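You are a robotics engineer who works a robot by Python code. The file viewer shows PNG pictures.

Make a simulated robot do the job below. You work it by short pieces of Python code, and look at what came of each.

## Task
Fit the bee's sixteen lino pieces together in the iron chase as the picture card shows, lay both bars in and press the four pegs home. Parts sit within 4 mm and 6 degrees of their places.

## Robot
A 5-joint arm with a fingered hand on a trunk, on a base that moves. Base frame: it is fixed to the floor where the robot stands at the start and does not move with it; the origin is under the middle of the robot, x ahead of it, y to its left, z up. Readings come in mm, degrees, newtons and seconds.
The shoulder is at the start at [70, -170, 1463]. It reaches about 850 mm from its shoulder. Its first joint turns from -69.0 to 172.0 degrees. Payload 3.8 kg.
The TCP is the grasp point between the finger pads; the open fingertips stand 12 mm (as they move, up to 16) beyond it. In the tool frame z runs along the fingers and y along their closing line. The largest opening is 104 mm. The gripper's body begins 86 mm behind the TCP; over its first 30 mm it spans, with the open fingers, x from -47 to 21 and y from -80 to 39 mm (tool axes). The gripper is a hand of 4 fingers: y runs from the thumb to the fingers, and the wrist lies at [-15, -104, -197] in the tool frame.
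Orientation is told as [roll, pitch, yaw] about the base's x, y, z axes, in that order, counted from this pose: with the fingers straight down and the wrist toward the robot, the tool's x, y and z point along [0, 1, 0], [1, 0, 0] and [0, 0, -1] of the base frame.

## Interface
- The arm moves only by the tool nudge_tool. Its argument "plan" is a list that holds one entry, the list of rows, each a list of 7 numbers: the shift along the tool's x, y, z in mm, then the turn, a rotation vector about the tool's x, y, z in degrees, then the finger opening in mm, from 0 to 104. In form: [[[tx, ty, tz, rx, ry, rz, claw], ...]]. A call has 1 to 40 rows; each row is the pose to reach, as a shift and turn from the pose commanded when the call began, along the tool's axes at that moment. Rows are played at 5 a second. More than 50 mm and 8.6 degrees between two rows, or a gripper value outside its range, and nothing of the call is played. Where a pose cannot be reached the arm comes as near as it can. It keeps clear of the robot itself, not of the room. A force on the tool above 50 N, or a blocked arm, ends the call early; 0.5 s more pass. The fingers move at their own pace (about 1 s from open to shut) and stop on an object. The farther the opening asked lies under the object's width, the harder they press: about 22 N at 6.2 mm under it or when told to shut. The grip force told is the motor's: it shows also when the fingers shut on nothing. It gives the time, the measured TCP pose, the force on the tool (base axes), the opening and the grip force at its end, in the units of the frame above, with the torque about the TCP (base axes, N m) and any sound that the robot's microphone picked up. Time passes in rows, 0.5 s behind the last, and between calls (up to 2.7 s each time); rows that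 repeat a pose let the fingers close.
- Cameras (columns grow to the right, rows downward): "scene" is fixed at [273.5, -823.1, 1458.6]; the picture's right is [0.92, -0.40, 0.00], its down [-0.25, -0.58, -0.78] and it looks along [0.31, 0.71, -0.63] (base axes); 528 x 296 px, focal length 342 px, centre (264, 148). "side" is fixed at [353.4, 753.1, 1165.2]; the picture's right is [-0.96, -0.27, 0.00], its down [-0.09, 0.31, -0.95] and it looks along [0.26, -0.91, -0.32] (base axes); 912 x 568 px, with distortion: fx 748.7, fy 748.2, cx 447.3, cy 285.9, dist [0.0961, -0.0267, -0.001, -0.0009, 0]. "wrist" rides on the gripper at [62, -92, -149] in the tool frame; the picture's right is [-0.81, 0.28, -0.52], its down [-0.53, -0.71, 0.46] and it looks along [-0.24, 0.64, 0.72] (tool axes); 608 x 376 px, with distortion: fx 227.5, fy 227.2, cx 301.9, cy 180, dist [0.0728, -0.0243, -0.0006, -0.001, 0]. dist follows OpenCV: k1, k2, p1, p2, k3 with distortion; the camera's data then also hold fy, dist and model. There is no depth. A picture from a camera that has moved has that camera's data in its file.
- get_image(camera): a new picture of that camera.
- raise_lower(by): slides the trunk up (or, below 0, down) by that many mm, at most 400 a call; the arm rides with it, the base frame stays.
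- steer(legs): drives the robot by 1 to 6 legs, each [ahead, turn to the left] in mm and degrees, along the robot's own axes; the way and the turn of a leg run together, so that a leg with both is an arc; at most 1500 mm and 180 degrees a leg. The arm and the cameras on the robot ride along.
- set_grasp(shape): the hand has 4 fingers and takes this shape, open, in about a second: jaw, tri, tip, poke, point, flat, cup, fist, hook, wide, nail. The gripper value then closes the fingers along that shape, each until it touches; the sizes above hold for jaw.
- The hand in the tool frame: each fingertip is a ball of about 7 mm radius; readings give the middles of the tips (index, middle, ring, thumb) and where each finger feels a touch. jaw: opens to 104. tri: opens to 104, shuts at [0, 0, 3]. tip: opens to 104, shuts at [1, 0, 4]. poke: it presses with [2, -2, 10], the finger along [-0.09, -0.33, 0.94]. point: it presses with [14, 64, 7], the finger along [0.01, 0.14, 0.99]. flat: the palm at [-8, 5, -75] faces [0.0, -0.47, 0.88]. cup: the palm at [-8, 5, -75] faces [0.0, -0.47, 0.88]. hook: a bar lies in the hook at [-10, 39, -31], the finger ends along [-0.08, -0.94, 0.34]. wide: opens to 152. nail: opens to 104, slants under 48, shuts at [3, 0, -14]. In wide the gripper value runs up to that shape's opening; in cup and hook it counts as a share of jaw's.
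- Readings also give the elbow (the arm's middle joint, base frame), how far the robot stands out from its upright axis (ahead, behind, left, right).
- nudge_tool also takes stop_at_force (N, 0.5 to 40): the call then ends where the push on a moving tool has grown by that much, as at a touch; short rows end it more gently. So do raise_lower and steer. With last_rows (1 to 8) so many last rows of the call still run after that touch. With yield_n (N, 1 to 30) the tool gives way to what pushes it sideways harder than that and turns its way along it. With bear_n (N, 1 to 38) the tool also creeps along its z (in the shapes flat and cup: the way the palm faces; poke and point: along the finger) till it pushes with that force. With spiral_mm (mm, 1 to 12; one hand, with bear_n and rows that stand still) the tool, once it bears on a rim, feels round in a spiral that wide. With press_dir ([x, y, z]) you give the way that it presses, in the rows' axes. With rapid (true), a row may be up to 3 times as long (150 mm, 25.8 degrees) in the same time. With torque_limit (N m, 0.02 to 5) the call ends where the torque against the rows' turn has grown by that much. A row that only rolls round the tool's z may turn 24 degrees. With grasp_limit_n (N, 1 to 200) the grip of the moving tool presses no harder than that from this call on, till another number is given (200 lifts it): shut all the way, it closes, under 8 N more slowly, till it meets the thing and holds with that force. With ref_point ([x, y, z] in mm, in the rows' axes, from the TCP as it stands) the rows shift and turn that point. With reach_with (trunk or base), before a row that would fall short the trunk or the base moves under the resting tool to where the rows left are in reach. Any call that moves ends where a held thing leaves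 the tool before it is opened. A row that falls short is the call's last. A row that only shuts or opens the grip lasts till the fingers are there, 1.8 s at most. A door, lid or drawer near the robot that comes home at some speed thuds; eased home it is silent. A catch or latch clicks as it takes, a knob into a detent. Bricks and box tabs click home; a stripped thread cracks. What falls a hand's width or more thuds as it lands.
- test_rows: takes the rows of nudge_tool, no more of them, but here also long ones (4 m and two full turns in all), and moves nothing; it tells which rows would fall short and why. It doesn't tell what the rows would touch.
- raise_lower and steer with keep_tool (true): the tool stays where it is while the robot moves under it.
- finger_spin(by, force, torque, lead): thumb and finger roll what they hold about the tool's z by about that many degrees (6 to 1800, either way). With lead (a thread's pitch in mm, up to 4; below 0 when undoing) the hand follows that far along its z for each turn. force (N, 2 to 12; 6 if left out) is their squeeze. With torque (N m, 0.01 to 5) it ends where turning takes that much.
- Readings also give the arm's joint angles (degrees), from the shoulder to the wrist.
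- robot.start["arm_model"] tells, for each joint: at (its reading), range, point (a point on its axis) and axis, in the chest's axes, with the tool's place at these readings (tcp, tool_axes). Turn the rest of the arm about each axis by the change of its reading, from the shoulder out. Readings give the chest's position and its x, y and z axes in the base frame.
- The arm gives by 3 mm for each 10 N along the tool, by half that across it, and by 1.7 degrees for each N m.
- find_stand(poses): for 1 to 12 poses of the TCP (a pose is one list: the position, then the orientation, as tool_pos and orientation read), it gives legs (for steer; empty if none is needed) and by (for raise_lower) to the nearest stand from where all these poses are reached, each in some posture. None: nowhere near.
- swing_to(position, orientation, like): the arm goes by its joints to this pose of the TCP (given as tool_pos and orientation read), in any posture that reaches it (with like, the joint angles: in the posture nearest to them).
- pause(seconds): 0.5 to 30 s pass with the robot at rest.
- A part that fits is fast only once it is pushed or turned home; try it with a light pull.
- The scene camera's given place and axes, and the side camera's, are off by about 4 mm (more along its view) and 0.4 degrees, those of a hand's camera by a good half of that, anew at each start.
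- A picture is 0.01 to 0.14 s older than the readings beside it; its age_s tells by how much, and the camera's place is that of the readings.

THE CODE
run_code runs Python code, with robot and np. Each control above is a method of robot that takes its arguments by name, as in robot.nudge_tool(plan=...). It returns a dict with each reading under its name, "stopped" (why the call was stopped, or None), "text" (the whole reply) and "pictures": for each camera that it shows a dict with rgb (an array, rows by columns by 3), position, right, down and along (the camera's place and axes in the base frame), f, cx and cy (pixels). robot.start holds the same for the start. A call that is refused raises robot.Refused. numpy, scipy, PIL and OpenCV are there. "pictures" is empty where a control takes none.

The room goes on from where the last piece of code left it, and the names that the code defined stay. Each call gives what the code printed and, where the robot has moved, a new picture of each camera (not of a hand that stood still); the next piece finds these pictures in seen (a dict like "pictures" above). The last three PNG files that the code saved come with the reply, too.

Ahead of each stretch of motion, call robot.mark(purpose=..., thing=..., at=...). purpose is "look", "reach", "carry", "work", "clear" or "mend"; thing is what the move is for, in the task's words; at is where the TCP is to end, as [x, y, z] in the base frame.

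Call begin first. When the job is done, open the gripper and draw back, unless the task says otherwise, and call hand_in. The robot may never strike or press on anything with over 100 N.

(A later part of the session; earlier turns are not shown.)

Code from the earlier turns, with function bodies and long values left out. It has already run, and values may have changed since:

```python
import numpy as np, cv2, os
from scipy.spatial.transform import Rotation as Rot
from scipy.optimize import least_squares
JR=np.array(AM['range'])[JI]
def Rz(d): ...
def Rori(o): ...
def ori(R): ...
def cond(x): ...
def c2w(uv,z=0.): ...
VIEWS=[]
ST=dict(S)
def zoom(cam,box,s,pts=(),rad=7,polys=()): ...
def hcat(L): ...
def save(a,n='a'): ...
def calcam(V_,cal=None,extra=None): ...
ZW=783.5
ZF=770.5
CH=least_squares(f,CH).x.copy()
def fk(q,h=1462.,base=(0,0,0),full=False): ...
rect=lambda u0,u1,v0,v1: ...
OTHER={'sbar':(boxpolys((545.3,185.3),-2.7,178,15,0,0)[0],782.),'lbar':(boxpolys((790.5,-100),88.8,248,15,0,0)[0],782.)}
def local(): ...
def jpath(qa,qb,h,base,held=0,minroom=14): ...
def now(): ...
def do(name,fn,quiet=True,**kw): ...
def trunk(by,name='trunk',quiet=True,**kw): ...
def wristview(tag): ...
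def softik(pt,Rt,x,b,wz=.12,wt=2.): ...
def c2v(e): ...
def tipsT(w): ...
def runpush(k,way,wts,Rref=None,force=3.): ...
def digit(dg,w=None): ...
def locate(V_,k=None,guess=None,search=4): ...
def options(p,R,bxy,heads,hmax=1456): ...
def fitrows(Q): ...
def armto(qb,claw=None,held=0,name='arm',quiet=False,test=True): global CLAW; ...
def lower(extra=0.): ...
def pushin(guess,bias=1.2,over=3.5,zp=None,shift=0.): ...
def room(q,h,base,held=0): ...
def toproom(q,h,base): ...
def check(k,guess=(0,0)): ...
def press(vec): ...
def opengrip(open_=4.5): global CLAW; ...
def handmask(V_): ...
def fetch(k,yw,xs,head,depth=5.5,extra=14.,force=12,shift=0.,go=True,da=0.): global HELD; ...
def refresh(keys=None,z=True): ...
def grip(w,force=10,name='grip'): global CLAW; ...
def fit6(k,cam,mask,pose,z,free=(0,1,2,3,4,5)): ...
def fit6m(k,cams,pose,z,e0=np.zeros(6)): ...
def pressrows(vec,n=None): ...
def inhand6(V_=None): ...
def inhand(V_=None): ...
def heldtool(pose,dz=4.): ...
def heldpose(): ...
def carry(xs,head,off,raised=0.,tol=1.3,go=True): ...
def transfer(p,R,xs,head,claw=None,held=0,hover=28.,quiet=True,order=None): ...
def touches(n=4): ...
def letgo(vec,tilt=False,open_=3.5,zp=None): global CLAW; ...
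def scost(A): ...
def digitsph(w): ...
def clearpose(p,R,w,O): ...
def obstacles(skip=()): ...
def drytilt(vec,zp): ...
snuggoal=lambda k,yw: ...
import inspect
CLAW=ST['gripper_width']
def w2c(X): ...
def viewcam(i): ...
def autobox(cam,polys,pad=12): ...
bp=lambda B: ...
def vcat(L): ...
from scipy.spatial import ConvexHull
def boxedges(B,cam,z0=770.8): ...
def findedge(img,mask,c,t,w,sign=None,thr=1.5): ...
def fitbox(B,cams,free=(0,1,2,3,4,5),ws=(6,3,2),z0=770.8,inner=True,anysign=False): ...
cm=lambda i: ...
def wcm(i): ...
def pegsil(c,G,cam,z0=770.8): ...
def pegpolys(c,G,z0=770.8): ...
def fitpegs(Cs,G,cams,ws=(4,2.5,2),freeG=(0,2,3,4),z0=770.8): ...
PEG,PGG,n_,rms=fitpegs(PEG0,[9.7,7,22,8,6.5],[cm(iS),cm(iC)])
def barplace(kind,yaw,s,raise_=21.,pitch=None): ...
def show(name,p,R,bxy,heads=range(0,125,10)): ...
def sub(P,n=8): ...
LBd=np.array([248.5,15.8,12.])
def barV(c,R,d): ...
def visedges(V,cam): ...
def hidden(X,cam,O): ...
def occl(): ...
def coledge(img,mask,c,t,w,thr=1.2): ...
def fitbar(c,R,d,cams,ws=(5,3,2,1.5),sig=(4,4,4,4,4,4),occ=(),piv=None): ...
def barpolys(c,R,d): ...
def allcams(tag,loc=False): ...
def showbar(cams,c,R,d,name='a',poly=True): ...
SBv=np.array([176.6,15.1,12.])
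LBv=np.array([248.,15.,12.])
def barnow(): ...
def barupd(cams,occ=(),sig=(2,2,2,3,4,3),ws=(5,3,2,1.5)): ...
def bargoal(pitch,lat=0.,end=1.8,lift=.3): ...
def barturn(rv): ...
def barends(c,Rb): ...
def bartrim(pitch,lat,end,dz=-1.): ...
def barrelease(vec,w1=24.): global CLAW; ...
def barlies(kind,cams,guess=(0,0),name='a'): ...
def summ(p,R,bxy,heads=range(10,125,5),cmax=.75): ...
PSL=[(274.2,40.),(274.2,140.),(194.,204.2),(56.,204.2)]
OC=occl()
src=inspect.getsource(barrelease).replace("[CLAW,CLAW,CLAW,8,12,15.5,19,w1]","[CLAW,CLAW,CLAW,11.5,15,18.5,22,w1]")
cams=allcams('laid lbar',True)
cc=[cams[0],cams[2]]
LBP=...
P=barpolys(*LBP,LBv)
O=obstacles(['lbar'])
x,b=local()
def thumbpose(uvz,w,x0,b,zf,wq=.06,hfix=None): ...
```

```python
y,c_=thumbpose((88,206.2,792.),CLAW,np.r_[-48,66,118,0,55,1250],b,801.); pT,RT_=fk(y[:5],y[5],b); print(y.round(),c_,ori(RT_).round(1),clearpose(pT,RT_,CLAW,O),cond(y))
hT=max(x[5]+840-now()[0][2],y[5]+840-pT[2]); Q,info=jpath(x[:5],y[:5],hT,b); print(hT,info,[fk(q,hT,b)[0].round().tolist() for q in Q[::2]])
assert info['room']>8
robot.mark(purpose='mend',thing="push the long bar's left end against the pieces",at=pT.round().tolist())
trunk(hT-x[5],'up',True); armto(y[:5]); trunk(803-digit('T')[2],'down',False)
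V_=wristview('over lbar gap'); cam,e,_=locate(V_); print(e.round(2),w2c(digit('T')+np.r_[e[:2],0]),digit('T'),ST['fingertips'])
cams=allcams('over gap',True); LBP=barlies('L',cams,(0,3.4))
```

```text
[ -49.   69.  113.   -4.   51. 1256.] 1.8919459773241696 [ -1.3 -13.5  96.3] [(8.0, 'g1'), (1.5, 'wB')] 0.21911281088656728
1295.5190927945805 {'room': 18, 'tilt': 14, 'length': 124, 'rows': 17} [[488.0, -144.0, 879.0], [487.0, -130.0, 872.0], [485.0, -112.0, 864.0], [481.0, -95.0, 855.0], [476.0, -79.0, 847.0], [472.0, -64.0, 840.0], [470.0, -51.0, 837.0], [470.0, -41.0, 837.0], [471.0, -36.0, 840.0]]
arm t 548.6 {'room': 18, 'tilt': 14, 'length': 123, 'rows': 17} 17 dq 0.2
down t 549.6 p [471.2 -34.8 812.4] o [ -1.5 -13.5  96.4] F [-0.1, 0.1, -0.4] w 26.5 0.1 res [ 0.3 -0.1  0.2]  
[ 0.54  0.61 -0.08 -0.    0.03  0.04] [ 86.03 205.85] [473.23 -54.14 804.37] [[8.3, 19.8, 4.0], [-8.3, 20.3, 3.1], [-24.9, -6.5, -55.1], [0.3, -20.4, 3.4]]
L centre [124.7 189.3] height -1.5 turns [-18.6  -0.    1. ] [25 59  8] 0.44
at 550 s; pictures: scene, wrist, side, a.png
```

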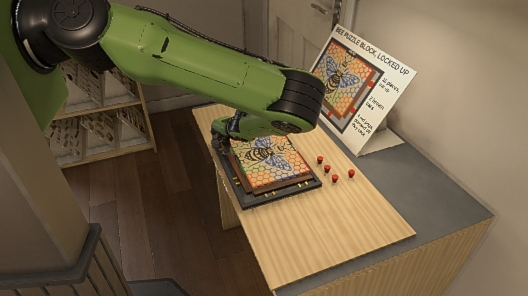

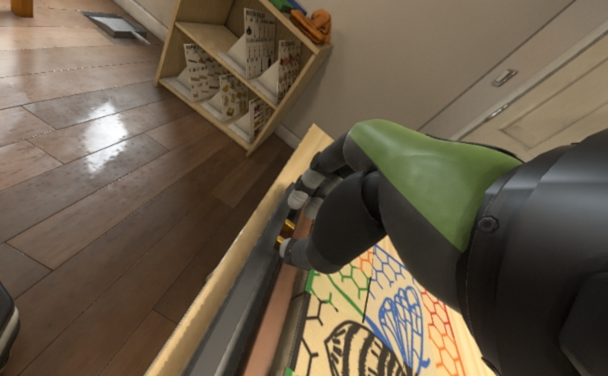

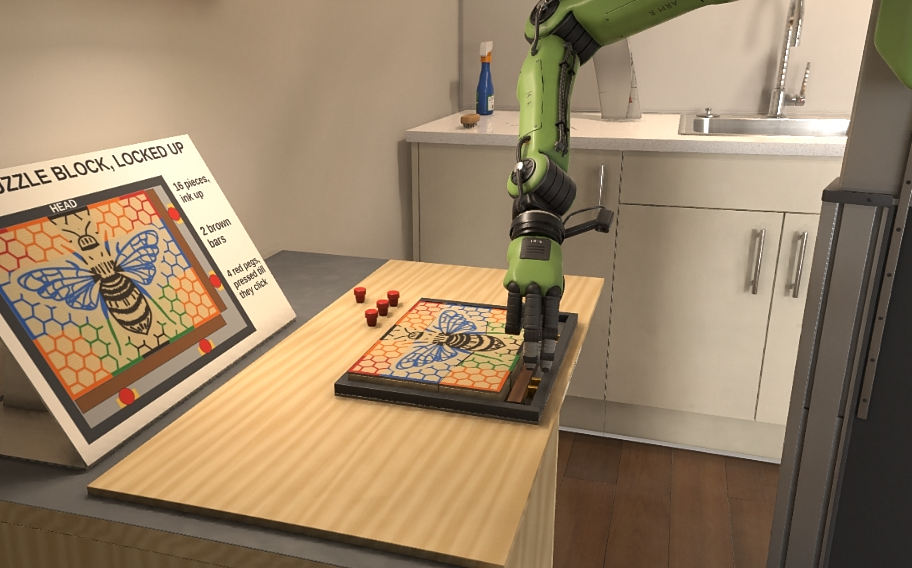

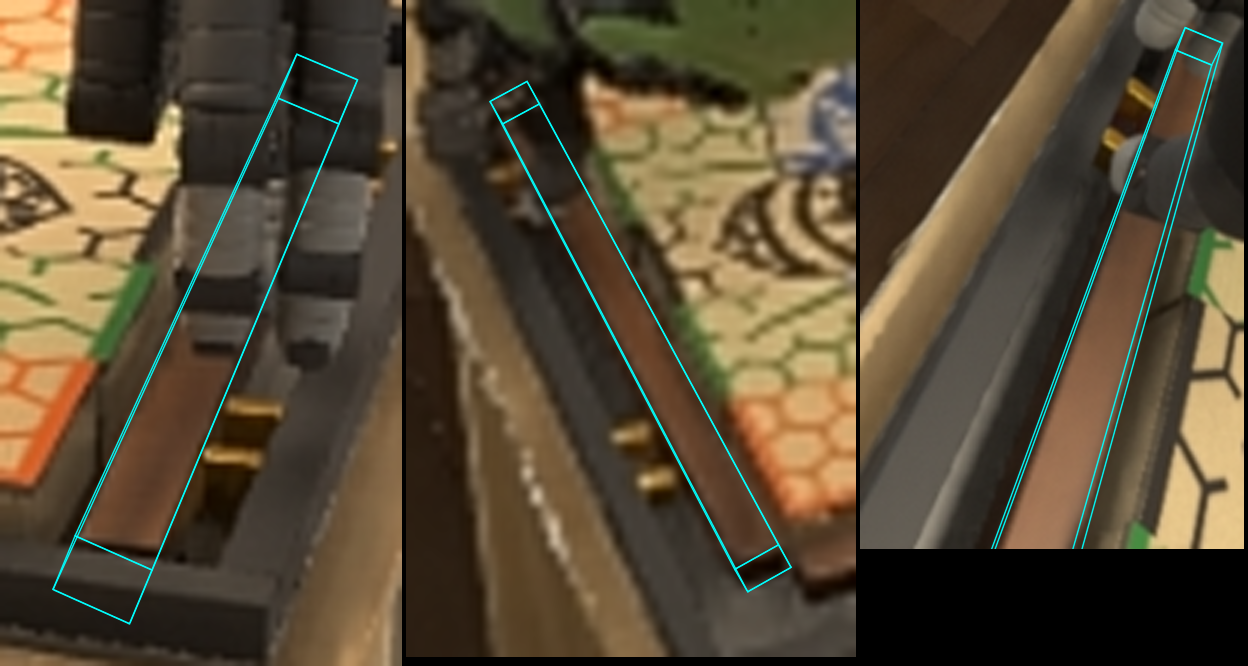

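```python
def barlies(kind,cams,guess=(0,0,0),name='a',ws=(3,2,1.5)):
    d=SBv if kind=='S' else LBv; c=c2w(np.array((258.,90.) if kind=='S' else (125.,188.))+guess[:2],ZF+5.7); Rb=Rz(CH[2]+(0 if kind=='S' else 90)+guess[2])
    (c,Rb),x_,n,res=fitbar(c,Rb,d,cams,ws,(2,3,.05,.05,.02,2),occl()); A,B=c+Rb[:,0]*d[0]/2,c-Rb[:,0]*d[0]/2
    print(kind,'centre',w2c(c).round(1),'ends',w2c(A).round(1),w2c(B).round(1),n,round(res,2))
    if name: showbar(cams,c,Rb,d,name)
    return c,Rb
trunk(791.3-digit('T')[2],'down',False,stop_at_force=3); print(ST.get('touch'))
P0=digit('T'); u0,v0=w2c(P0); R0=now()[1]; print(u0,v0,P0[2])
way=[('T',c2w(np.array([u0,v]),z),CLAW,798.5) for v,z in ((205,790.6),(204,790.),(203,789.7),(202,789.6),(201.2,789.6),(200.6,789.6),(200.6,789.6),(200.6,789.6),(203,790.8),(205,793))]
runpush('lbar',way,(.4,.15,.15),R0,4.)
cams=allcams('pushed lbar',True); LBP=barlies('L',cams,(0,0,0))
```

```text
down t 551.0 p [471.2 -35.1 802. ] o [ -1.5 -13.5  96.4] F [-0.2, 0.1, 0.1] w 26.8 0.1 res [ 0.2 -0.6  0.7] STOP the force on the tool changed by as much as was asked; the commanded pose is now the measured one 
None
86.95627747081336 206.3575968110885 793.9573444061202
push t 553.4 p [471.7 -34.7 801.5] o [ -1.5 -13.7  96.5] F [0.7, -0.5, 0.4] w 26.8 0.0 res [0.2 0.5 0.3]  
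   rows 6 turns [1. 1. 0.]
L centre [124.7 186.9] ends [  0.7 186.3] [248.7 187.6] [ 9 46 13] 0.21
at 553 s; pictures: scene, wrist, side, a.png
```

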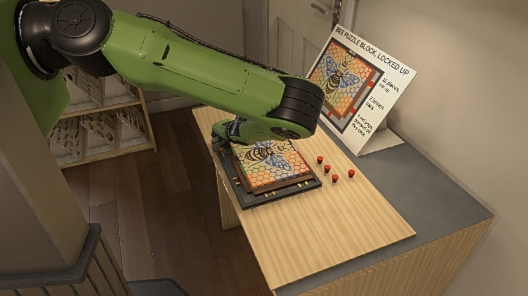

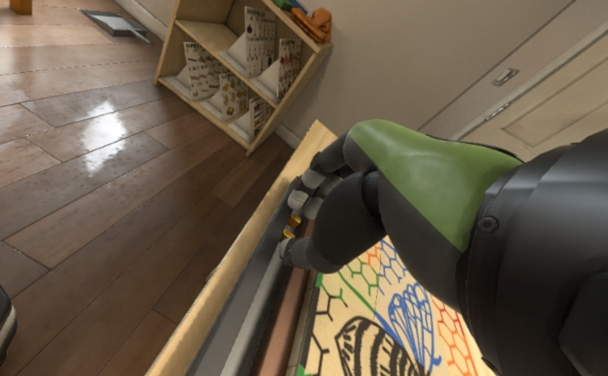

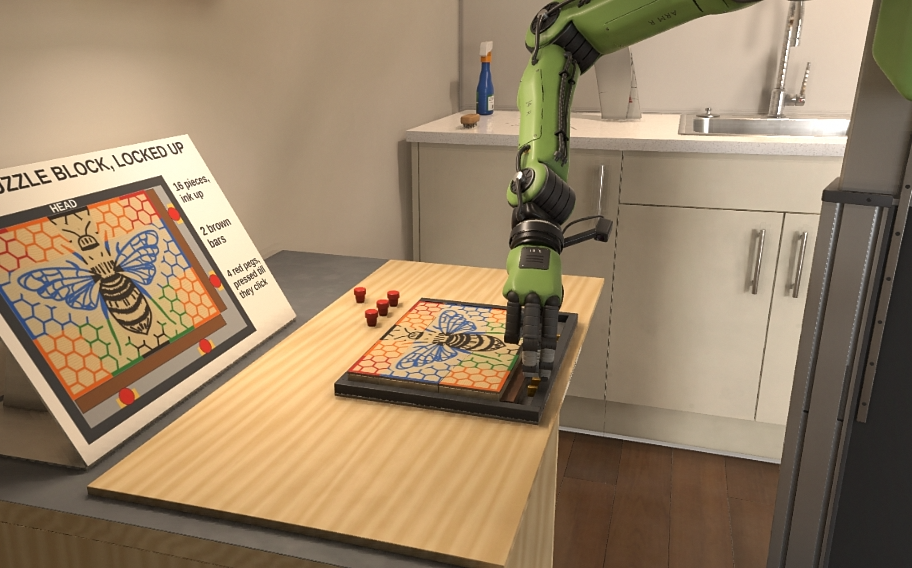

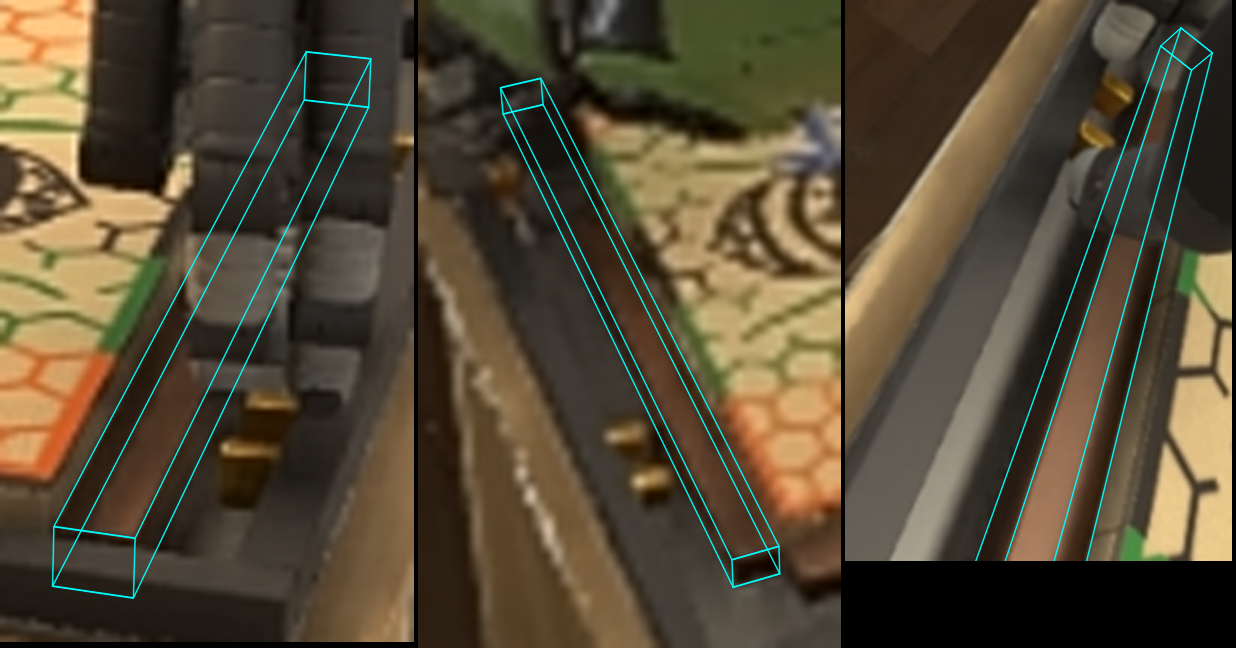

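```python
OTHER['lbar']=(barV(*LBP,LBd)[4:],ZF+12); x,b=local(); print(x,b)
for i in range(4):
  for yaw in(30,45,60,75,90):
    pg=np.r_[PEG[i],791.3]; Rg=Rori([0,0,yaw]); o=options(pg,Rg,b[:2],[b[2]]); Oi={k_:v for k_,v in OTHER.items() if k_.startswith('peg') and int(k_[3])>i}
    if len(o): print(i,yaw,o[0].round(1),clearpose(pg+[0,0,0],Rg,32,{**Oi,'far':(c2w(rect(-12,294,-12,0)),ZW)}))
for i in(2,3):
  for yaw in(80,89,98): print('slot',i,yaw,options(c2w(np.array(PSL[i]),796.),Rori([0,0,yaw]),b[:2],[b[2]]).round(1))
for i in(0,1):
  for yaw in(-1,8,15,89): print('slot',i,yaw,options(c2w(np.array(PSL[i]),796.),Rori([0,0,yaw]),b[:2],[50,55,60,65,b[2]]).round(1).tolist())
```

```text
[ -48.5    69.1   112.6    -3.8    51.2  1256.16] [  45.86 -246.5    72.07]
0 30 [ -57.7   83.    82.4  -16.4  118.2 1274.1   72.1    0.3] [(3.8, 'floor'), (4.8, 'floor')]
0 45 [ -52.8   78.4   76.    -2.2  100.1 1278.5   72.1    0.2] [(3.8, 'floor'), (4.8, 'floor')]
0 60 [ -52.2   78.8   70.1   12.5   88.4 1269.5   72.1    0.2] [(3.8, 'floor'), (4.8, 'floor')]
0 75 [ -53.3   81.7   64.5   27.3   79.3 1249.2   72.1    0.2] [(3.8, 'floor'), (1.6, 'peg1')]
0 90 [ -55.2   85.6   59.2   41.6   71.  1222.5   72.1    0.2] [(3.8, 'floor'), (-0.8, 'peg1')]
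1 30 [ -53.4   73.8   76.8  -11.6  108.  1300.5   72.1    0.3] [(3.8, 'floor'), (4.8, 'floor')]
1 45 [ -50.8   71.8   70.1    3.1   93.3 1301.7   72.1    0.2] [(3.8, 'floor'), (4.8, 'floor')]
1 60 [ -51.5   73.7   64.8   17.7   83.3 1287.5   72.1    0.2] [(3.8, 'floor'), (4.8, 'floor')]
1 75 [ -53.4   77.4   59.6   32.3   75.1 1262.5   72.1    0.2] [(3.8, 'floor'), (1.5, 'peg2')]
1 90 [ -55.9   81.7   54.9   45.9   67.1 1233.7   72.1    0.2] [(3.8, 'floor'), (-1.0, 'peg2')]
2 30 [ -49.5   66.2   69.1   -5.3   99.6 1327.3   72.1    0.2] [(3.8, 'floor'), (4.8, 'floor')]
2 45 [ -49.    66.5   63.2    9.5   87.7 1320.8   72.1    0.2] [(3.8, 'floor'), (4.8, 'floor')]
2 60 [ -50.9   69.5   58.6   23.7   79.  1300.4   72.1    0.2] [(3.8, 'floor'), (4.8, 'floor')]
2 75 [ -53.5   73.7   54.1   37.8   71.4 1271.2   72.1    0.2] [(3.8, 'floor'), (4.8, 'floor')]
2 90 [ -56.6   78.3   49.8   51.1   63.6 1238.8   72.1    0.3] [(3.8, 'floor'), (4.8, 'floor')]
3 30 [ -54.3   75.6   62.6    2.8  110.  1277.8   72.1    0.2] [(3.8, 'floor'), (4.8, 'floor')]
3 45 [ -51.6   74.6   55.5   18.    96.1 1268.4   72.1    0.2] [(3.8, 'floor'), (4.8, 'floor')]
3 60 [ -51.9   76.5   49.1   33.5   86.1 1243.7   72.1    0.2] [(3.8, 'floor'), (4.8, 'floor')]
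3 75 [ -53.3   80.4   41.7   50.1   78.  1202.6   72.1    0.3] [(3.8, 'floor'), (4.8, 'floor')]
3 90 [ -55.4   84.5   34.9   65.8   69.9 1158.3   72.1    0.4] [(3.8, 'floor'), (4.8, 'floor')]
slot 2 80 [[ -56.4   56.9  106.5  -10.9   50.5 1337.9   72.1    0.2]]
slot 2 89 [[ -59.4   63.3  106.6   -5.3   49.2 1325.4   72.1    0.2]]
slot 2 98 [[ -61.9   69.1  106.     0.3   47.1 1315.6   72.1    0.2]]
slot 3 80 [[ -53.1   92.1  125.1  -30.3   85.7 1211.6   72.1    0.3]]
slot 3 89 [[ -53.7   93.   121.5  -21.4   79.4 1217.5   72.1    0.3]]
slot 3 98 [[ -54.5   95.1  118.2  -12.9   74.1 1220.1   72.1    0.2]]
slot 0 -1 [[-13.2, 34.1, 88.9, -55.4, 65.1, 1366.7, 50.0, 0.4], [-18.1, 37.3, 86.3, -51.6, 73.3, 1382.7, 55.0, 0.4], [-23.6, 40.6, 84.7, -48.8, 81.9, 1392.0, 60.0, 0.5], [-30.0, 44.0, 84.4, -46.7, 91.4, 1394.8, 65.0, 0.5], [-41.4, 50.0, 86.4, -45.2, 107.3, 1385.1, 72.1, 0.5]]
slot 0 8 [[-9.1, 29.3, 71.9, -37.3, 53.4, 1431.6, 50.0, 0.7], [-14.7, 33.4, 73.4, -36.5, 62.1, 1430.3, 55.0, 0.7], [-21.8, 38.1, 76.6, -36.8, 72.3, 1420.9, 60.0, 0.6], [-31.3, 44.6, 82.3, -38.3, 85.2, 1400.2, 65.0, 0.6]]
slot 0 15 [[-61.3, 88.7, 108.5, -43.7, 127.2, 1266.4, 60.0, 0.6], [-53.6, 70.6, 101.5, -40.7, 111.6, 1307.0, 65.0, 0.9], [-28.1, 41.5, 74.3, -28.4, 76.0, 1426.1, 65.0, 1.2]]
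slot 0 89 [[-54.9, 101.3, 90.6, 22.2, 69.4, 1208.3, 50.0, 0.2], [-56.7, 93.7, 86.8, 22.9, 65.6, 1239.3, 55.0, 0.2], [-57.7, 86.4, 82.5, 24.5, 62.4, 1266.1, 60.0, 0.2], [-58.2, 79.4, 77.8, 26.6, 59.5, 1289.9, 65.0, 0.2], [-57.9, 70.1, 70.0, 30.8, 56.1, 1319.4, 72.1, 0.2]]
slot 1 -1 [[-29.1, 42.3, 126.1, -80.1, 77.9, 1254.4, 50.0, 0.4], [-36.9, 48.8, 124.8, -76.3, 90.4, 1267.3, 55.0, 0.3], [-45.9, 56.7, 124.7, -73.7, 105.0, 1271.6, 60.0, 0.5]]
slot 1 8 [[-31.5, 42.0, 121.5, -68.4, 71.5, 1280.6, 50.0, 0.3], [-40.6, 52.3, 123.6, -67.4, 87.7, 1273.0, 55.0, 0.5]]
slot 1 15 [[-31.9, 39.6, 115.2, -58.0, 64.0, 1311.7, 50.0, 0.4], [-43.6, 56.0, 122.9, -60.7, 86.5, 1274.2, 55.0, 1.2]]
slot 1 89 [[-58.3, 93.3, 107.6, 4.7, 60.7, 1247.4, 50.0, 0.2], [-59.7, 85.3, 103.5, 6.3, 56.7, 1275.4, 55.0, 0.2], [-60.5, 77.6, 98.9, 8.5, 53.1, 1301.1, 60.0, 0.2], [-60.6, 70.3, 93.8, 11.3, 50.1, 1325.2, 65.0, 0.2], [-60.0, 60.6, 85.5, 16.1, 46.4, 1357.6, 72.1, 0.2]]
at 553 s; pictures: none, as the robot has not moved
```

```python
pg=np.r_[PEG[0],791.3]; Rg=Rori([0,0,60]); xs=options(pg,Rg,b[:2],[b[2]])[0]
robot.mark(purpose='reach',thing='the first red peg',at=pg.round().tolist())
trunk(xs[5]+848-pg[2]-x[5],'up',True)
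do('shape',robot.set_grasp,False,shape='tip'); CLAW=ST['gripper_width']; print(ST['fingertips'],CLAW)
transfer(pg,Rg,xs,local()[1][2],claw=34.,hover=24.)
print(ST['fingertips'],Rg.T@(now()[0]-pg),ori(now()[1]))
cams=allcams('hover peg0',True); print(locate(VIEWS[-1])[1].round(2)); LBP=barlies('L',cams[:2],(0,-1,0),'b')
cam=calcam(VIEWS[-1]); r=fitpegs(PEG[:1],PGG,[(cam,handmask(VIEWS[-1]))],freeG=()); print(r,PEG[0])
save(zoom(cam,(220,160,380,320),5,polys=pegpolys(PEG[0],PGG)+pegpolys(PEG[1],PGG)),'a')
```

```text
shape t 555.7 p [472.  -34.9 870.4] o [ -1.6 -13.7  96.5] F [0.8, 0.0, 0.4] w 90.0 0.0 res [-0.7  0.6 -0.2]  
[[1.2, 57.7, 2.1], [-8.2, -2.7, -44.9], [-24.9, -6.5, -55.1], [0.1, -59.2, 2.4]] 90.0
arm t 559.3 {'room': 30, 'tilt': 14, 'length': 300, 'rows': 11} 11 dq 0.4
[[-0.1, 24.3, 3.9], [-9.0, -4.1, -47.7], [-24.9, -6.5, -55.1], [-0.3, -25.0, 3.3]] [ -0.89   1.   -23.24] [ 0.18 -0.07 59.95]
[-0.42  0.99  0.43  0.03  0.04  0.06]
L centre [124.8 186.4] ends [  0.8 186.1] [248.8 186.7] [55 57] 0.18
(array([[ 732.8 , -176.19]]), array([ 8.99,  7.  , 20.08,  8.16,  6.17]), 15, 0.4897327794078317) [ 732.79 -174.71]
at 560 s; pictures: scene, wrist, side, b.png, a.png
```

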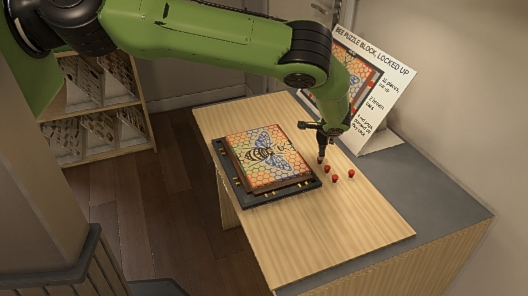

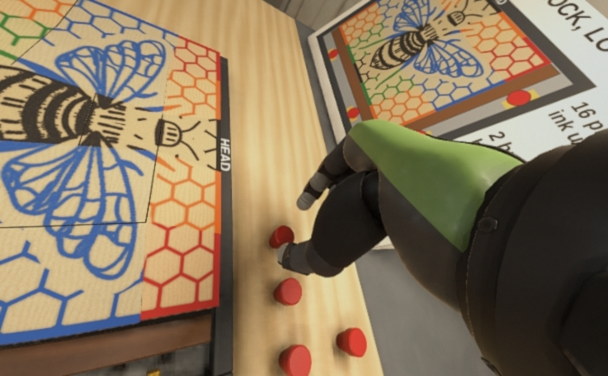

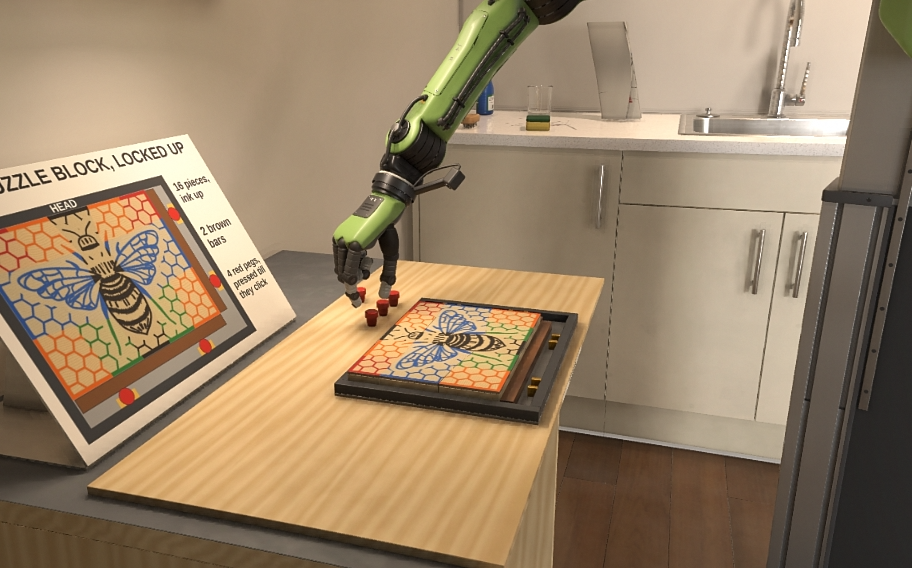

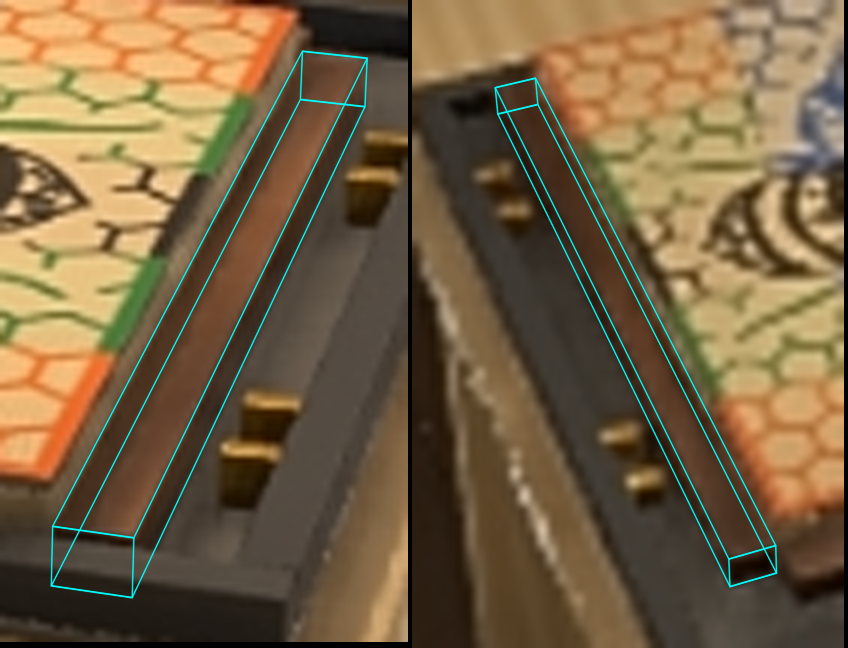

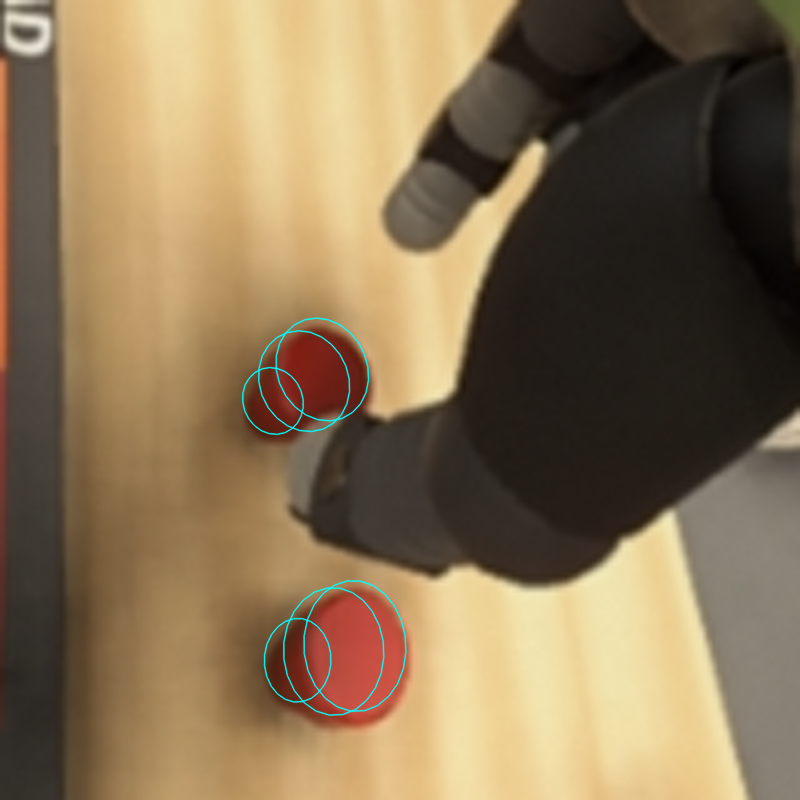

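```python
def pegtrim(dxy,Rt,dz=-2.):
    x,b=local(); p,R=now(); armto(softik(np.r_[p[:2]+dxy,p[2]+dz],Rt,x,b,.25),name='trim',test=False,quiet=True,held=1)
def pegrel(i):
    """hand minus peg, in the tool's axes, by the hand camera"""
    V_=wristview('peg%d'%i); r=fitpegs(PEG[i:i+1],PGG,[(calcam(V_),handmask(V_))],freeG=(),ws=(4,2.5,2)); p,R=now(); e=locate(V_)[1]
    a=(R.T@np.r_[p[:2]-r[0][0],0])[:2]; a2=(R.T@np.r_[p[:2]+e[:2]-PEG[i],0])[:2]; print('hand off the peg',a.round(1),a2.round(1),'z bias',round(e[2],1),r[2]); return (a+a2)/2,e[2]
pegtrim((Rg@[.1,-2.,0])[:2],Rg); a,ez=pegrel(0)
assert np.abs(a).max()<1.2
trunk(791.7-.6*ez-now()[0][2],'onto',False,stop_at_force=3)
grip(16,16); print(ST.get('touch'),ST['fingertips'])
cams=allcams('held peg0'); cam=cams[2][0]
save(hcat([zoom(cam,(255,180,335,260),9,polys=pegpolys(PEG[0],PGG)),zoom(cams[0][0],(345,280,405,335),12,polys=pegpolys(PEG[0],PGG))]),'a')
```

```text
hand off the peg [ 0.6 -0.9] [ 0.9 -1.7] z bias 0.8 15
Traceback (most recent call last):
  File "code153", line 9, in <module>
    assert np.abs(a).max()<1.2
           ^^^^^^^^^^^^^^^^^^^
AssertionError
at 561 s; pictures: scene, wrist, side
```

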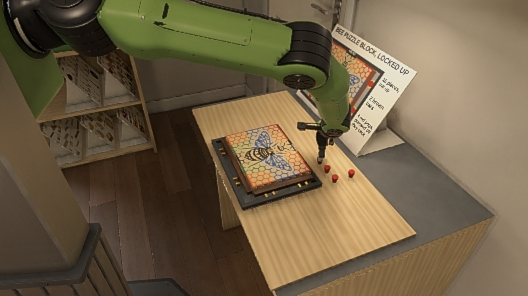

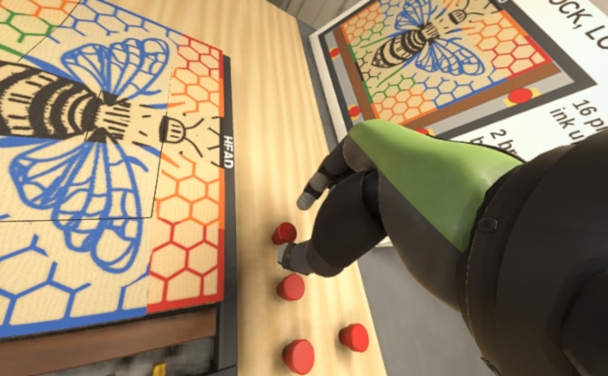

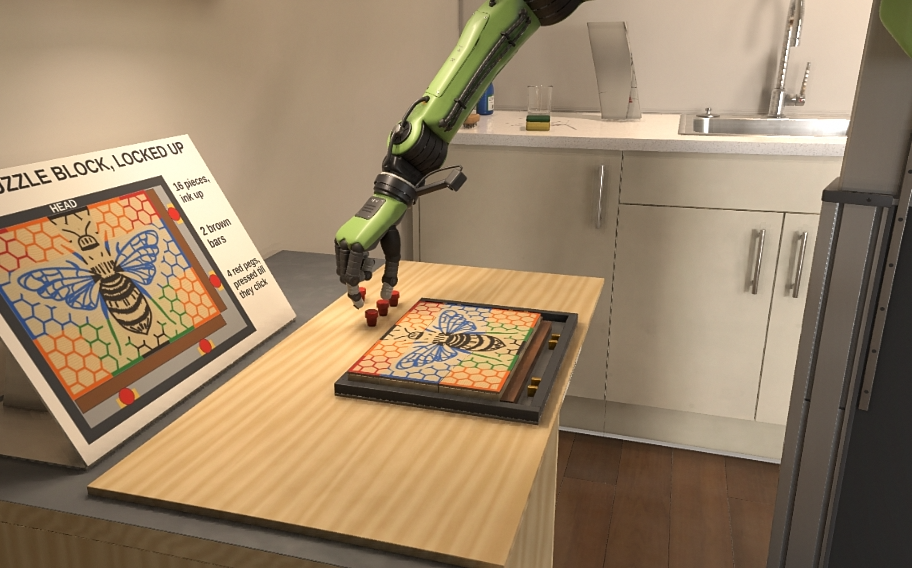

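```python
trunk(791.7-.6*ez-now()[0][2],'onto',False,stop_at_force=3); a,ez=pegrel(0); assert np.abs(a).max()<2
grip(16,16); print(ST.get('touch'),ST['fingertips'])
cams=allcams('held peg0'); cam=cams[2][0]
save(hcat([zoom(cam,(255,180,335,260),9,polys=pegpolys(PEG[0],PGG)),zoom(cams[0][0],(345,280,405,335),12,polys=pegpolys(PEG[0],PGG))]),'a')
```

```text
onto t 562.8 p [ 732.3 -176.9  791.5] o [ 0.1 -0.1 60. ] F [0.0, -1.0, 0.0] w 31.8 0.1 res [-0.5  0.5 -0.4]  
hand off the peg [-0.  -0.2] [ 0.3 -1.3] z bias 1.2 17
grip t 564.2 p [ 732.2 -176.9  791.5] o [ 0.1 -0.1 60. ] F [0.2, -0.3, -0.5] w 12.8 14.7 res [-0.5  0.4 -0.2]  
[[-0.5, 8.8, 3.9], None, None, [-2.7, -10.2, 2.5]] [[1.3, 13.4, 4.5], [-9.5, -3.5, -53.4], [-24.8, -6.2, -61.1], [-1.3, -13.3, 2.9]]
at 564 s; pictures: scene, wrist, side, a.png
```

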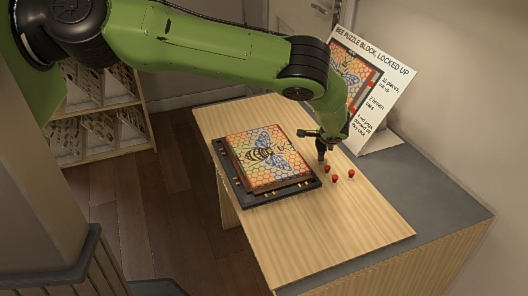

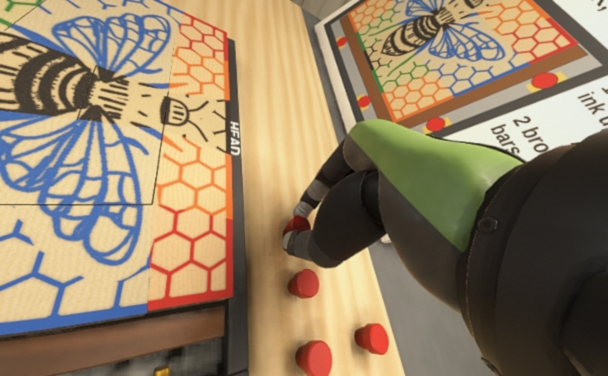

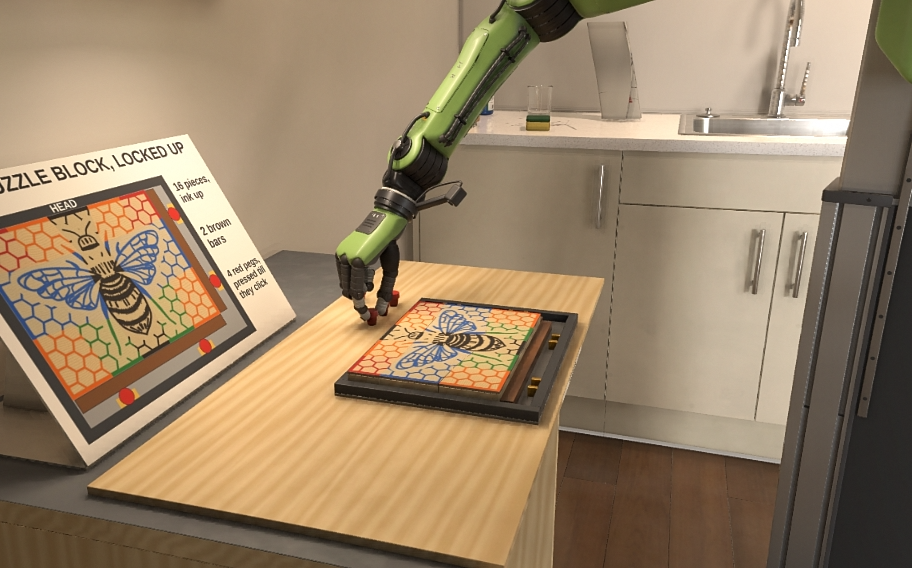

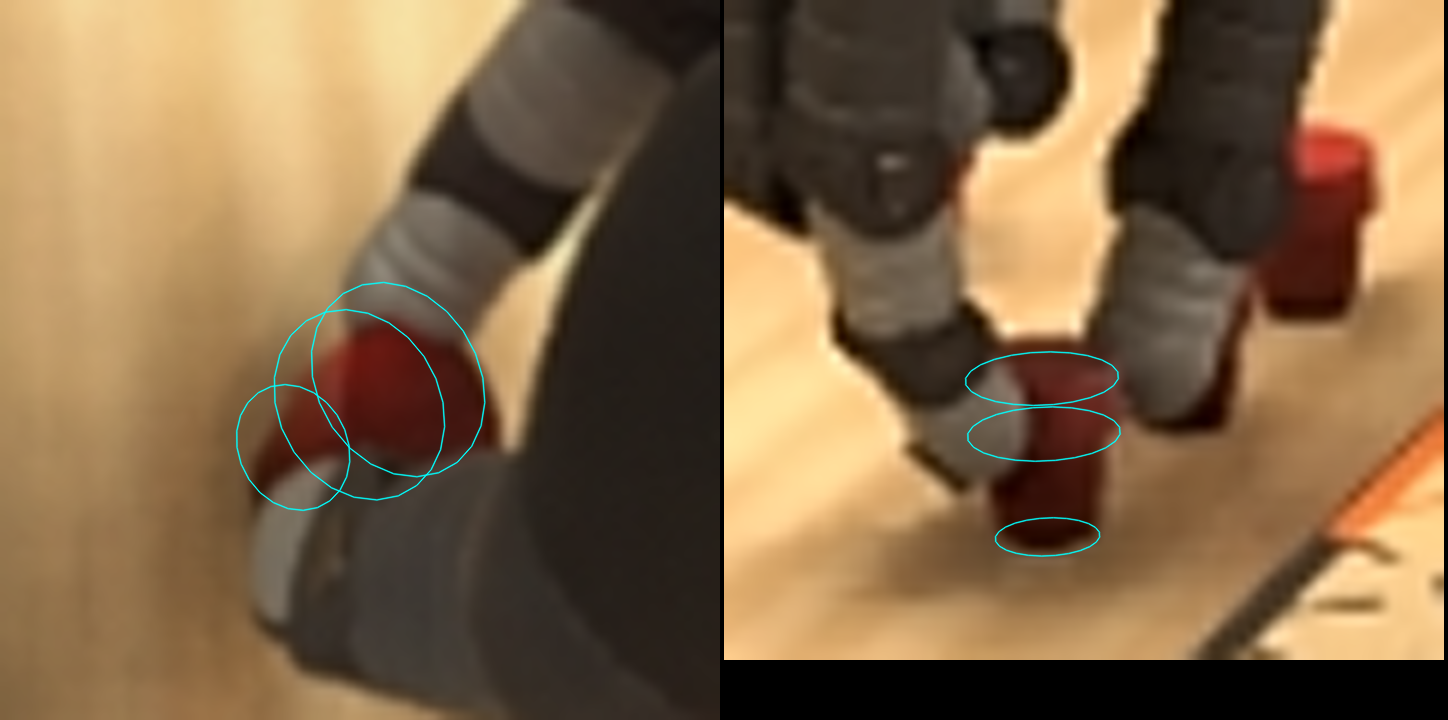

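```python
PEGG=np.array([9.25,7.6,20.3,7.85,6.2])
def pegpts(top,ax):
    a=np.cross(ax,[1,0,0]); a/=np.linalg.norm(a); b_=np.cross(ax,a); t=np.linspace(0,2*np.pi,28,endpoint=False)[:,None]; ring=lambda r,d:top-ax*d+r*(np.cos(t)*a+np.sin(t)*b_)
    G=PEGG; return [ring(G[0],0),ring(G[0],G[1])],[ring(G[3],G[1]),ring(G[3],G[2]-6),ring(G[4],G[2])]
def redness(img):
    im=img.astype(np.float32); return np.clip(((im[...,0]-im[...,1])/(im[...,0]+im[...,1]+12)-.2)/.22,0,1)
def greyness(img):
    im=img.astype(np.float32); return np.clip((.26-(im[...,0]-im[...,2])/(im[...,0]+im[...,2]+12))/.1,0,1)
def pegfit(top,ax,cams,sig=(3,3,2,8,8),excl=()):
    """peg's top and axis by its red outline; grey (finger) pixels may hide it"""
    D=[]
    for cam,_ in cams:
        uv=cam.proj(np.vstack(sum(pegpts(top,ax),[]))); s=cam.fx/((top-cam.C)@cam.R[2]); m=4.5*s+1; H_,W_=cam.img.shape[:2]
        x0,y0=np.maximum(uv.min(0)-m,0).astype(int); x1,y1=np.minimum(uv.max(0)+m+1,[W_,H_]).astype(int); im=cam.img[y0:y1,x0:x1]; g=np.stack(np.meshgrid(np.arange(x0,x1),np.arange(y0,y1)),-1).reshape(-1,2)
        rd=redness(im).ravel(); gr=cv2.dilate(greyness(im),np.ones((2,2))).ravel(); p,R=now(); F=np.array(ST['fingertips'])[[0,3]]; fm=np.zeros(len(g),bool)
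        for f,sg in zip(F,(1,-1)):
            for t in(0,.5,1,1.5,2,3,4):
                X=p+R@(f+t*np.array([0,sg*(8 if t<1.6 else 5),-11])); fm|=np.linalg.norm(g-cam.proj(X),axis=1)<(10+t)*cam.fx/((X-cam.C)@cam.R[2])
        D.append((cam,g,rd,np.where(fm,1-gr,1.),s))
    def pose(x): return top+x[:3],Rot.from_rotvec([x[3],x[4],0],degrees=True).as_matrix()@ax
    def res(x):
        A,B=pegpts(*pose(x-100)); out=[]
        for cam,g,rd,wt,s in D:
            sd=[]
            for P in(A,B):
                eq=ConvexHull(cam.proj(np.vstack(P))).equations; sd.append((g@eq[:,:2].T+eq[:,2]).max(1))
            m=1/(1+np.exp(np.clip(np.minimum(*sd)/.45,-30,30))); d=m-rd; out.append(np.where(d>0,wt,1)*d)
        return np.concatenate(out+[1.0*(x-100)/sig])
    r=least_squares(res,np.full(5,100.),diff_step=1e-3,loss='soft_l1',f_scale=.5); return pose(r.x-100),r.x-100,r.cost
def showpeg(cams,top,ax,name='a'):
    A,B=pegpts(top,ax); P=A+B[2:]; ims=[]
    for cam,_ in cams:
        c=cam.proj(top-ax*10); h=int(30*cam.fx/((top-cam.C)@cam.R[2])); ims.append(zoom(cam,(c[0]-h,c[1]-h,c[0]+h,c[1]+h),int(280/h),polys=P))
    save(hcat(ims),name)
def pegstate(top,ax):
    f=top-ax*PEGG[2]; return 'top',np.r_[w2c(top),top[2]-ZF].round(1),'foot',np.r_[w2c(f),f[2]-ZF].round(1)
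(top,ax),x_,c_=pegfit(np.r_[PEG[0],791.1]+Rg@[-1,-2,0],np.array([0,0,1.]),cams); p,R=now(); print(R.T@(top-p),R.T@ax,x_,c_); showpeg(cams,top,ax,'b')
PH_=dict(top=R.T@(top-p),ax=R.T@ax)
ps=c2w(np.array(PSL[3]),795.1); robot.mark(purpose='carry',thing='the first red peg',at=ps.round().tolist())
trunk(845-now()[0][2],'up',False); print(ST.get('touch'))
cams=allcams('lifted peg'); p,R=now(); (top,ax),x_,c_=pegfit(p+R@PH_['top'],R@PH_['ax'],cams); print(R.T@(top-p),R.T@ax,x_,c_); showpeg(cams,top,ax)
```

```text
[-2.16 -1.06  1.65] [ 0.09 -0.09 -0.99] [ 0.89 -1.95 -1.28  1.88 -7.08] 27.784385424940645
up t 565.5 p [ 732.1 -176.6  844.7] o [ 0.1  0.  60. ] F [-0.1, 0.3, -0.2] w 12.2 14.6 res [ 0.6 -0.3 -0.5]  
[[3.3, 9.3, 4.1], None, None, [-1.1, -8.9, 3.1]]
[-0.78 -1.3   1.8 ] [ 0.07 -0.11 -0.99] [-1.31  0.48 -0.14  1.59  0.56] 40.79129197004977
at 566 s; pictures: scene, wrist, side, b.png, a.png
```

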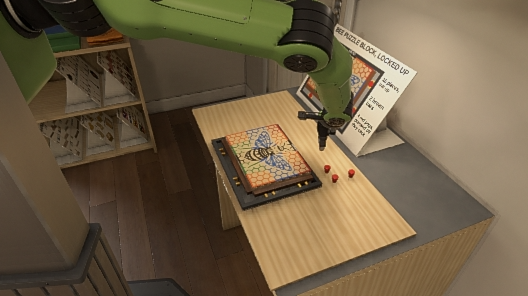

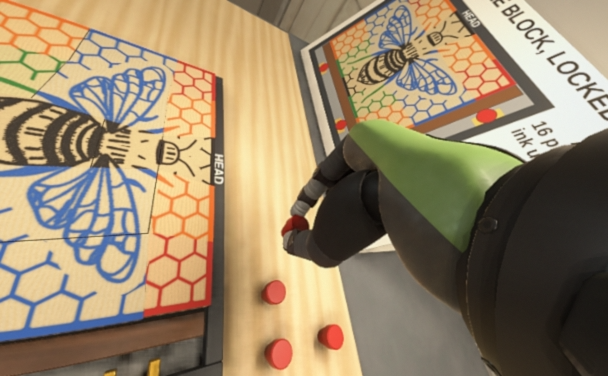

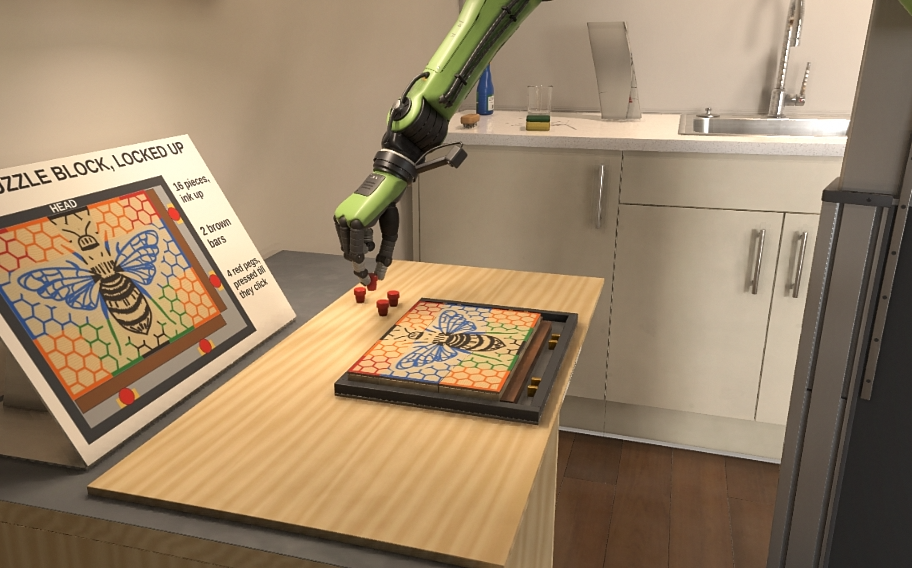

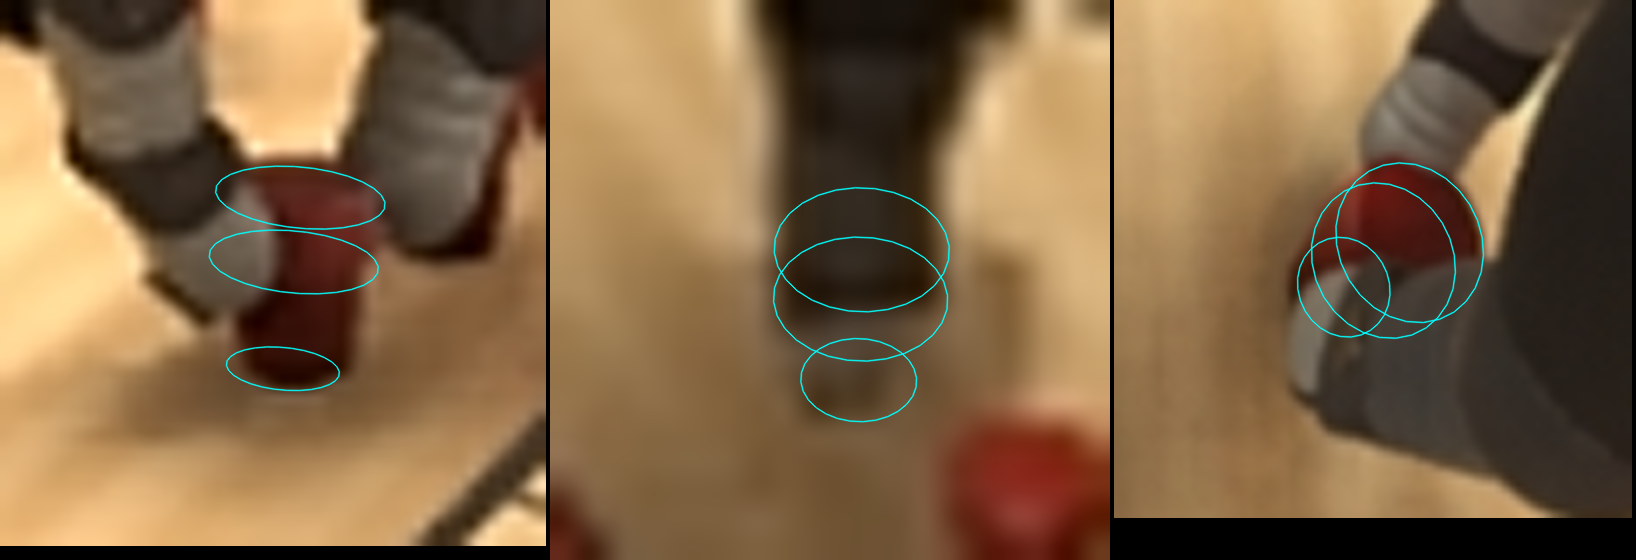

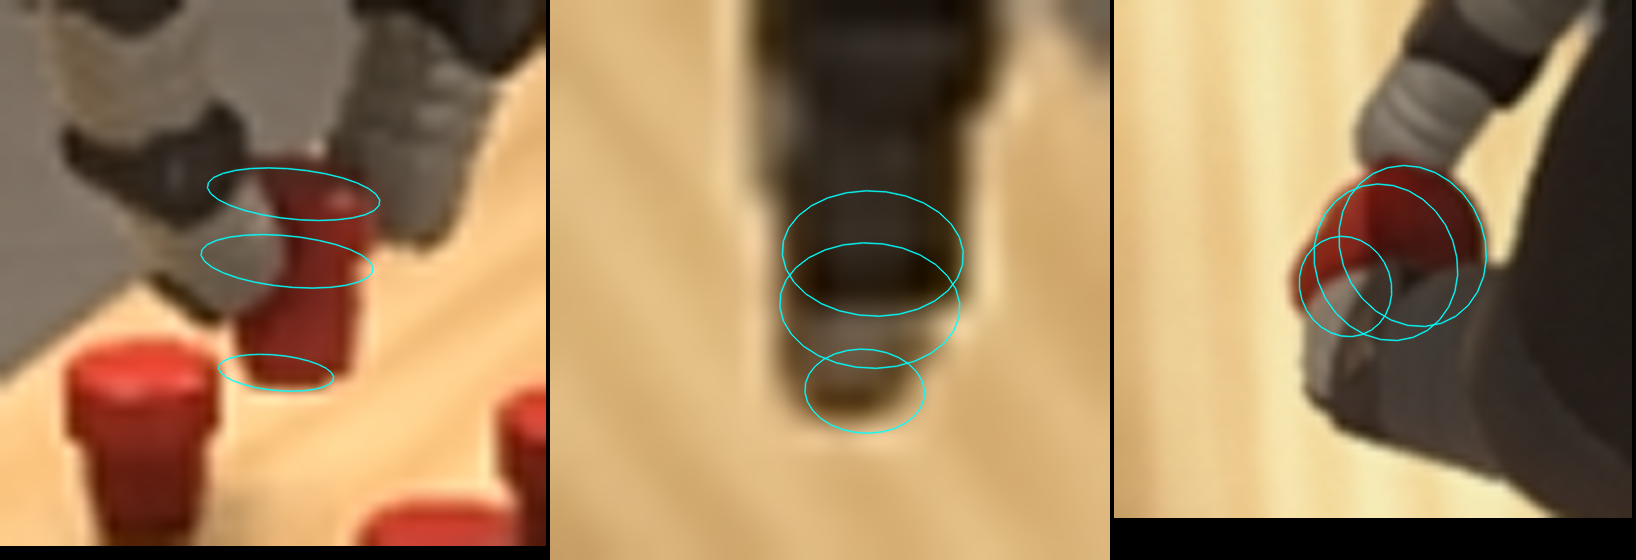

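```python
PH_=dict(top=np.array([-.6,-1.4,.6]),ax=np.array([0,0,-1.]))
def slotpose(i,yaw,dz=0.):
    Rs=Rori([0,0,yaw]); return c2w(np.array(PSL[i]),ZF+PEGG[2]+dz)-Rs@(PH_['top']-PH_['ax']*10)-[0,0,10],Rs
PSL=[(273.8,40.),(273.8,140.),(194.,203.8),(56.,203.8)]
ps,Rs=slotpose(3,89); x,b=local(); xs=options(ps,Rs,b[:2],[b[2]])[0]; print(ps,xs)
transfer(ps,Rs,xs,b[2],held=1,hover=17.)
print(ST.get('touch'),ST['gripper_width'])
cams=allcams('over slot3',True); e=locate(VIEWS[-1])[1]; p,R=now(); print(e.round(1)); top,ax=p+e[:3]+R@PH_['top'],R@PH_['ax']; print(pegstate(top,ax)); showpeg(cams,top,ax,'b')
(top,ax),x_,c_=pegfit(top,ax,cams,sig=(1.5,1.5,1,4,4)); print(pegstate(top,ax),x_.round(1),c_); showpeg(cams,top,ax)
```

```text
[475.81 -22.13 795.65] [ -53.6    93.43  121.7   -21.56   79.79 1215.77   72.03    0.27]
arm t 568.6 p [476.3 -23.6 903.7] o [-0.3  0.1 88.9] F [0.2, 0.1, 0.2] w 0.0 6.7 res [ 0.2 -0.5  0.8] STOP stopped in row 11: the held thing left the tool; the commanded pose is now the measured one {'stopped in row 11': 'the held thing left the tool; the commanded pose is now the measured one'}
Traceback (most recent call last):
  File "code156", line 7, in <module>
    transfer(ps,Rs,xs,b[2],held=1,hover=17.)
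    ~~~~~~~~^^^^^^^^^^^^^^^^^^^^^^^^^^^^^^^^
  File "code69", line 54, in transfer
    if np.linalg.norm(now()[0][:2]-p[:2])>1.8 or np.abs(xb[:5]-x[:5]).max()>4: armto(xb[:5],claw,held)
                                                                               ~~~~~^^^^^^^^^^^^^^^^^^
  File "code44", line 24, in armto
    do(name,robot.nudge_tool,True,plan=[qrows(Q[i:i+40],c1)]); assert not ST['stopped']
                                                                      ^^^^^^^^^^^^^^^^^
AssertionError
at 569 s; pictures: scene, wrist, side
```

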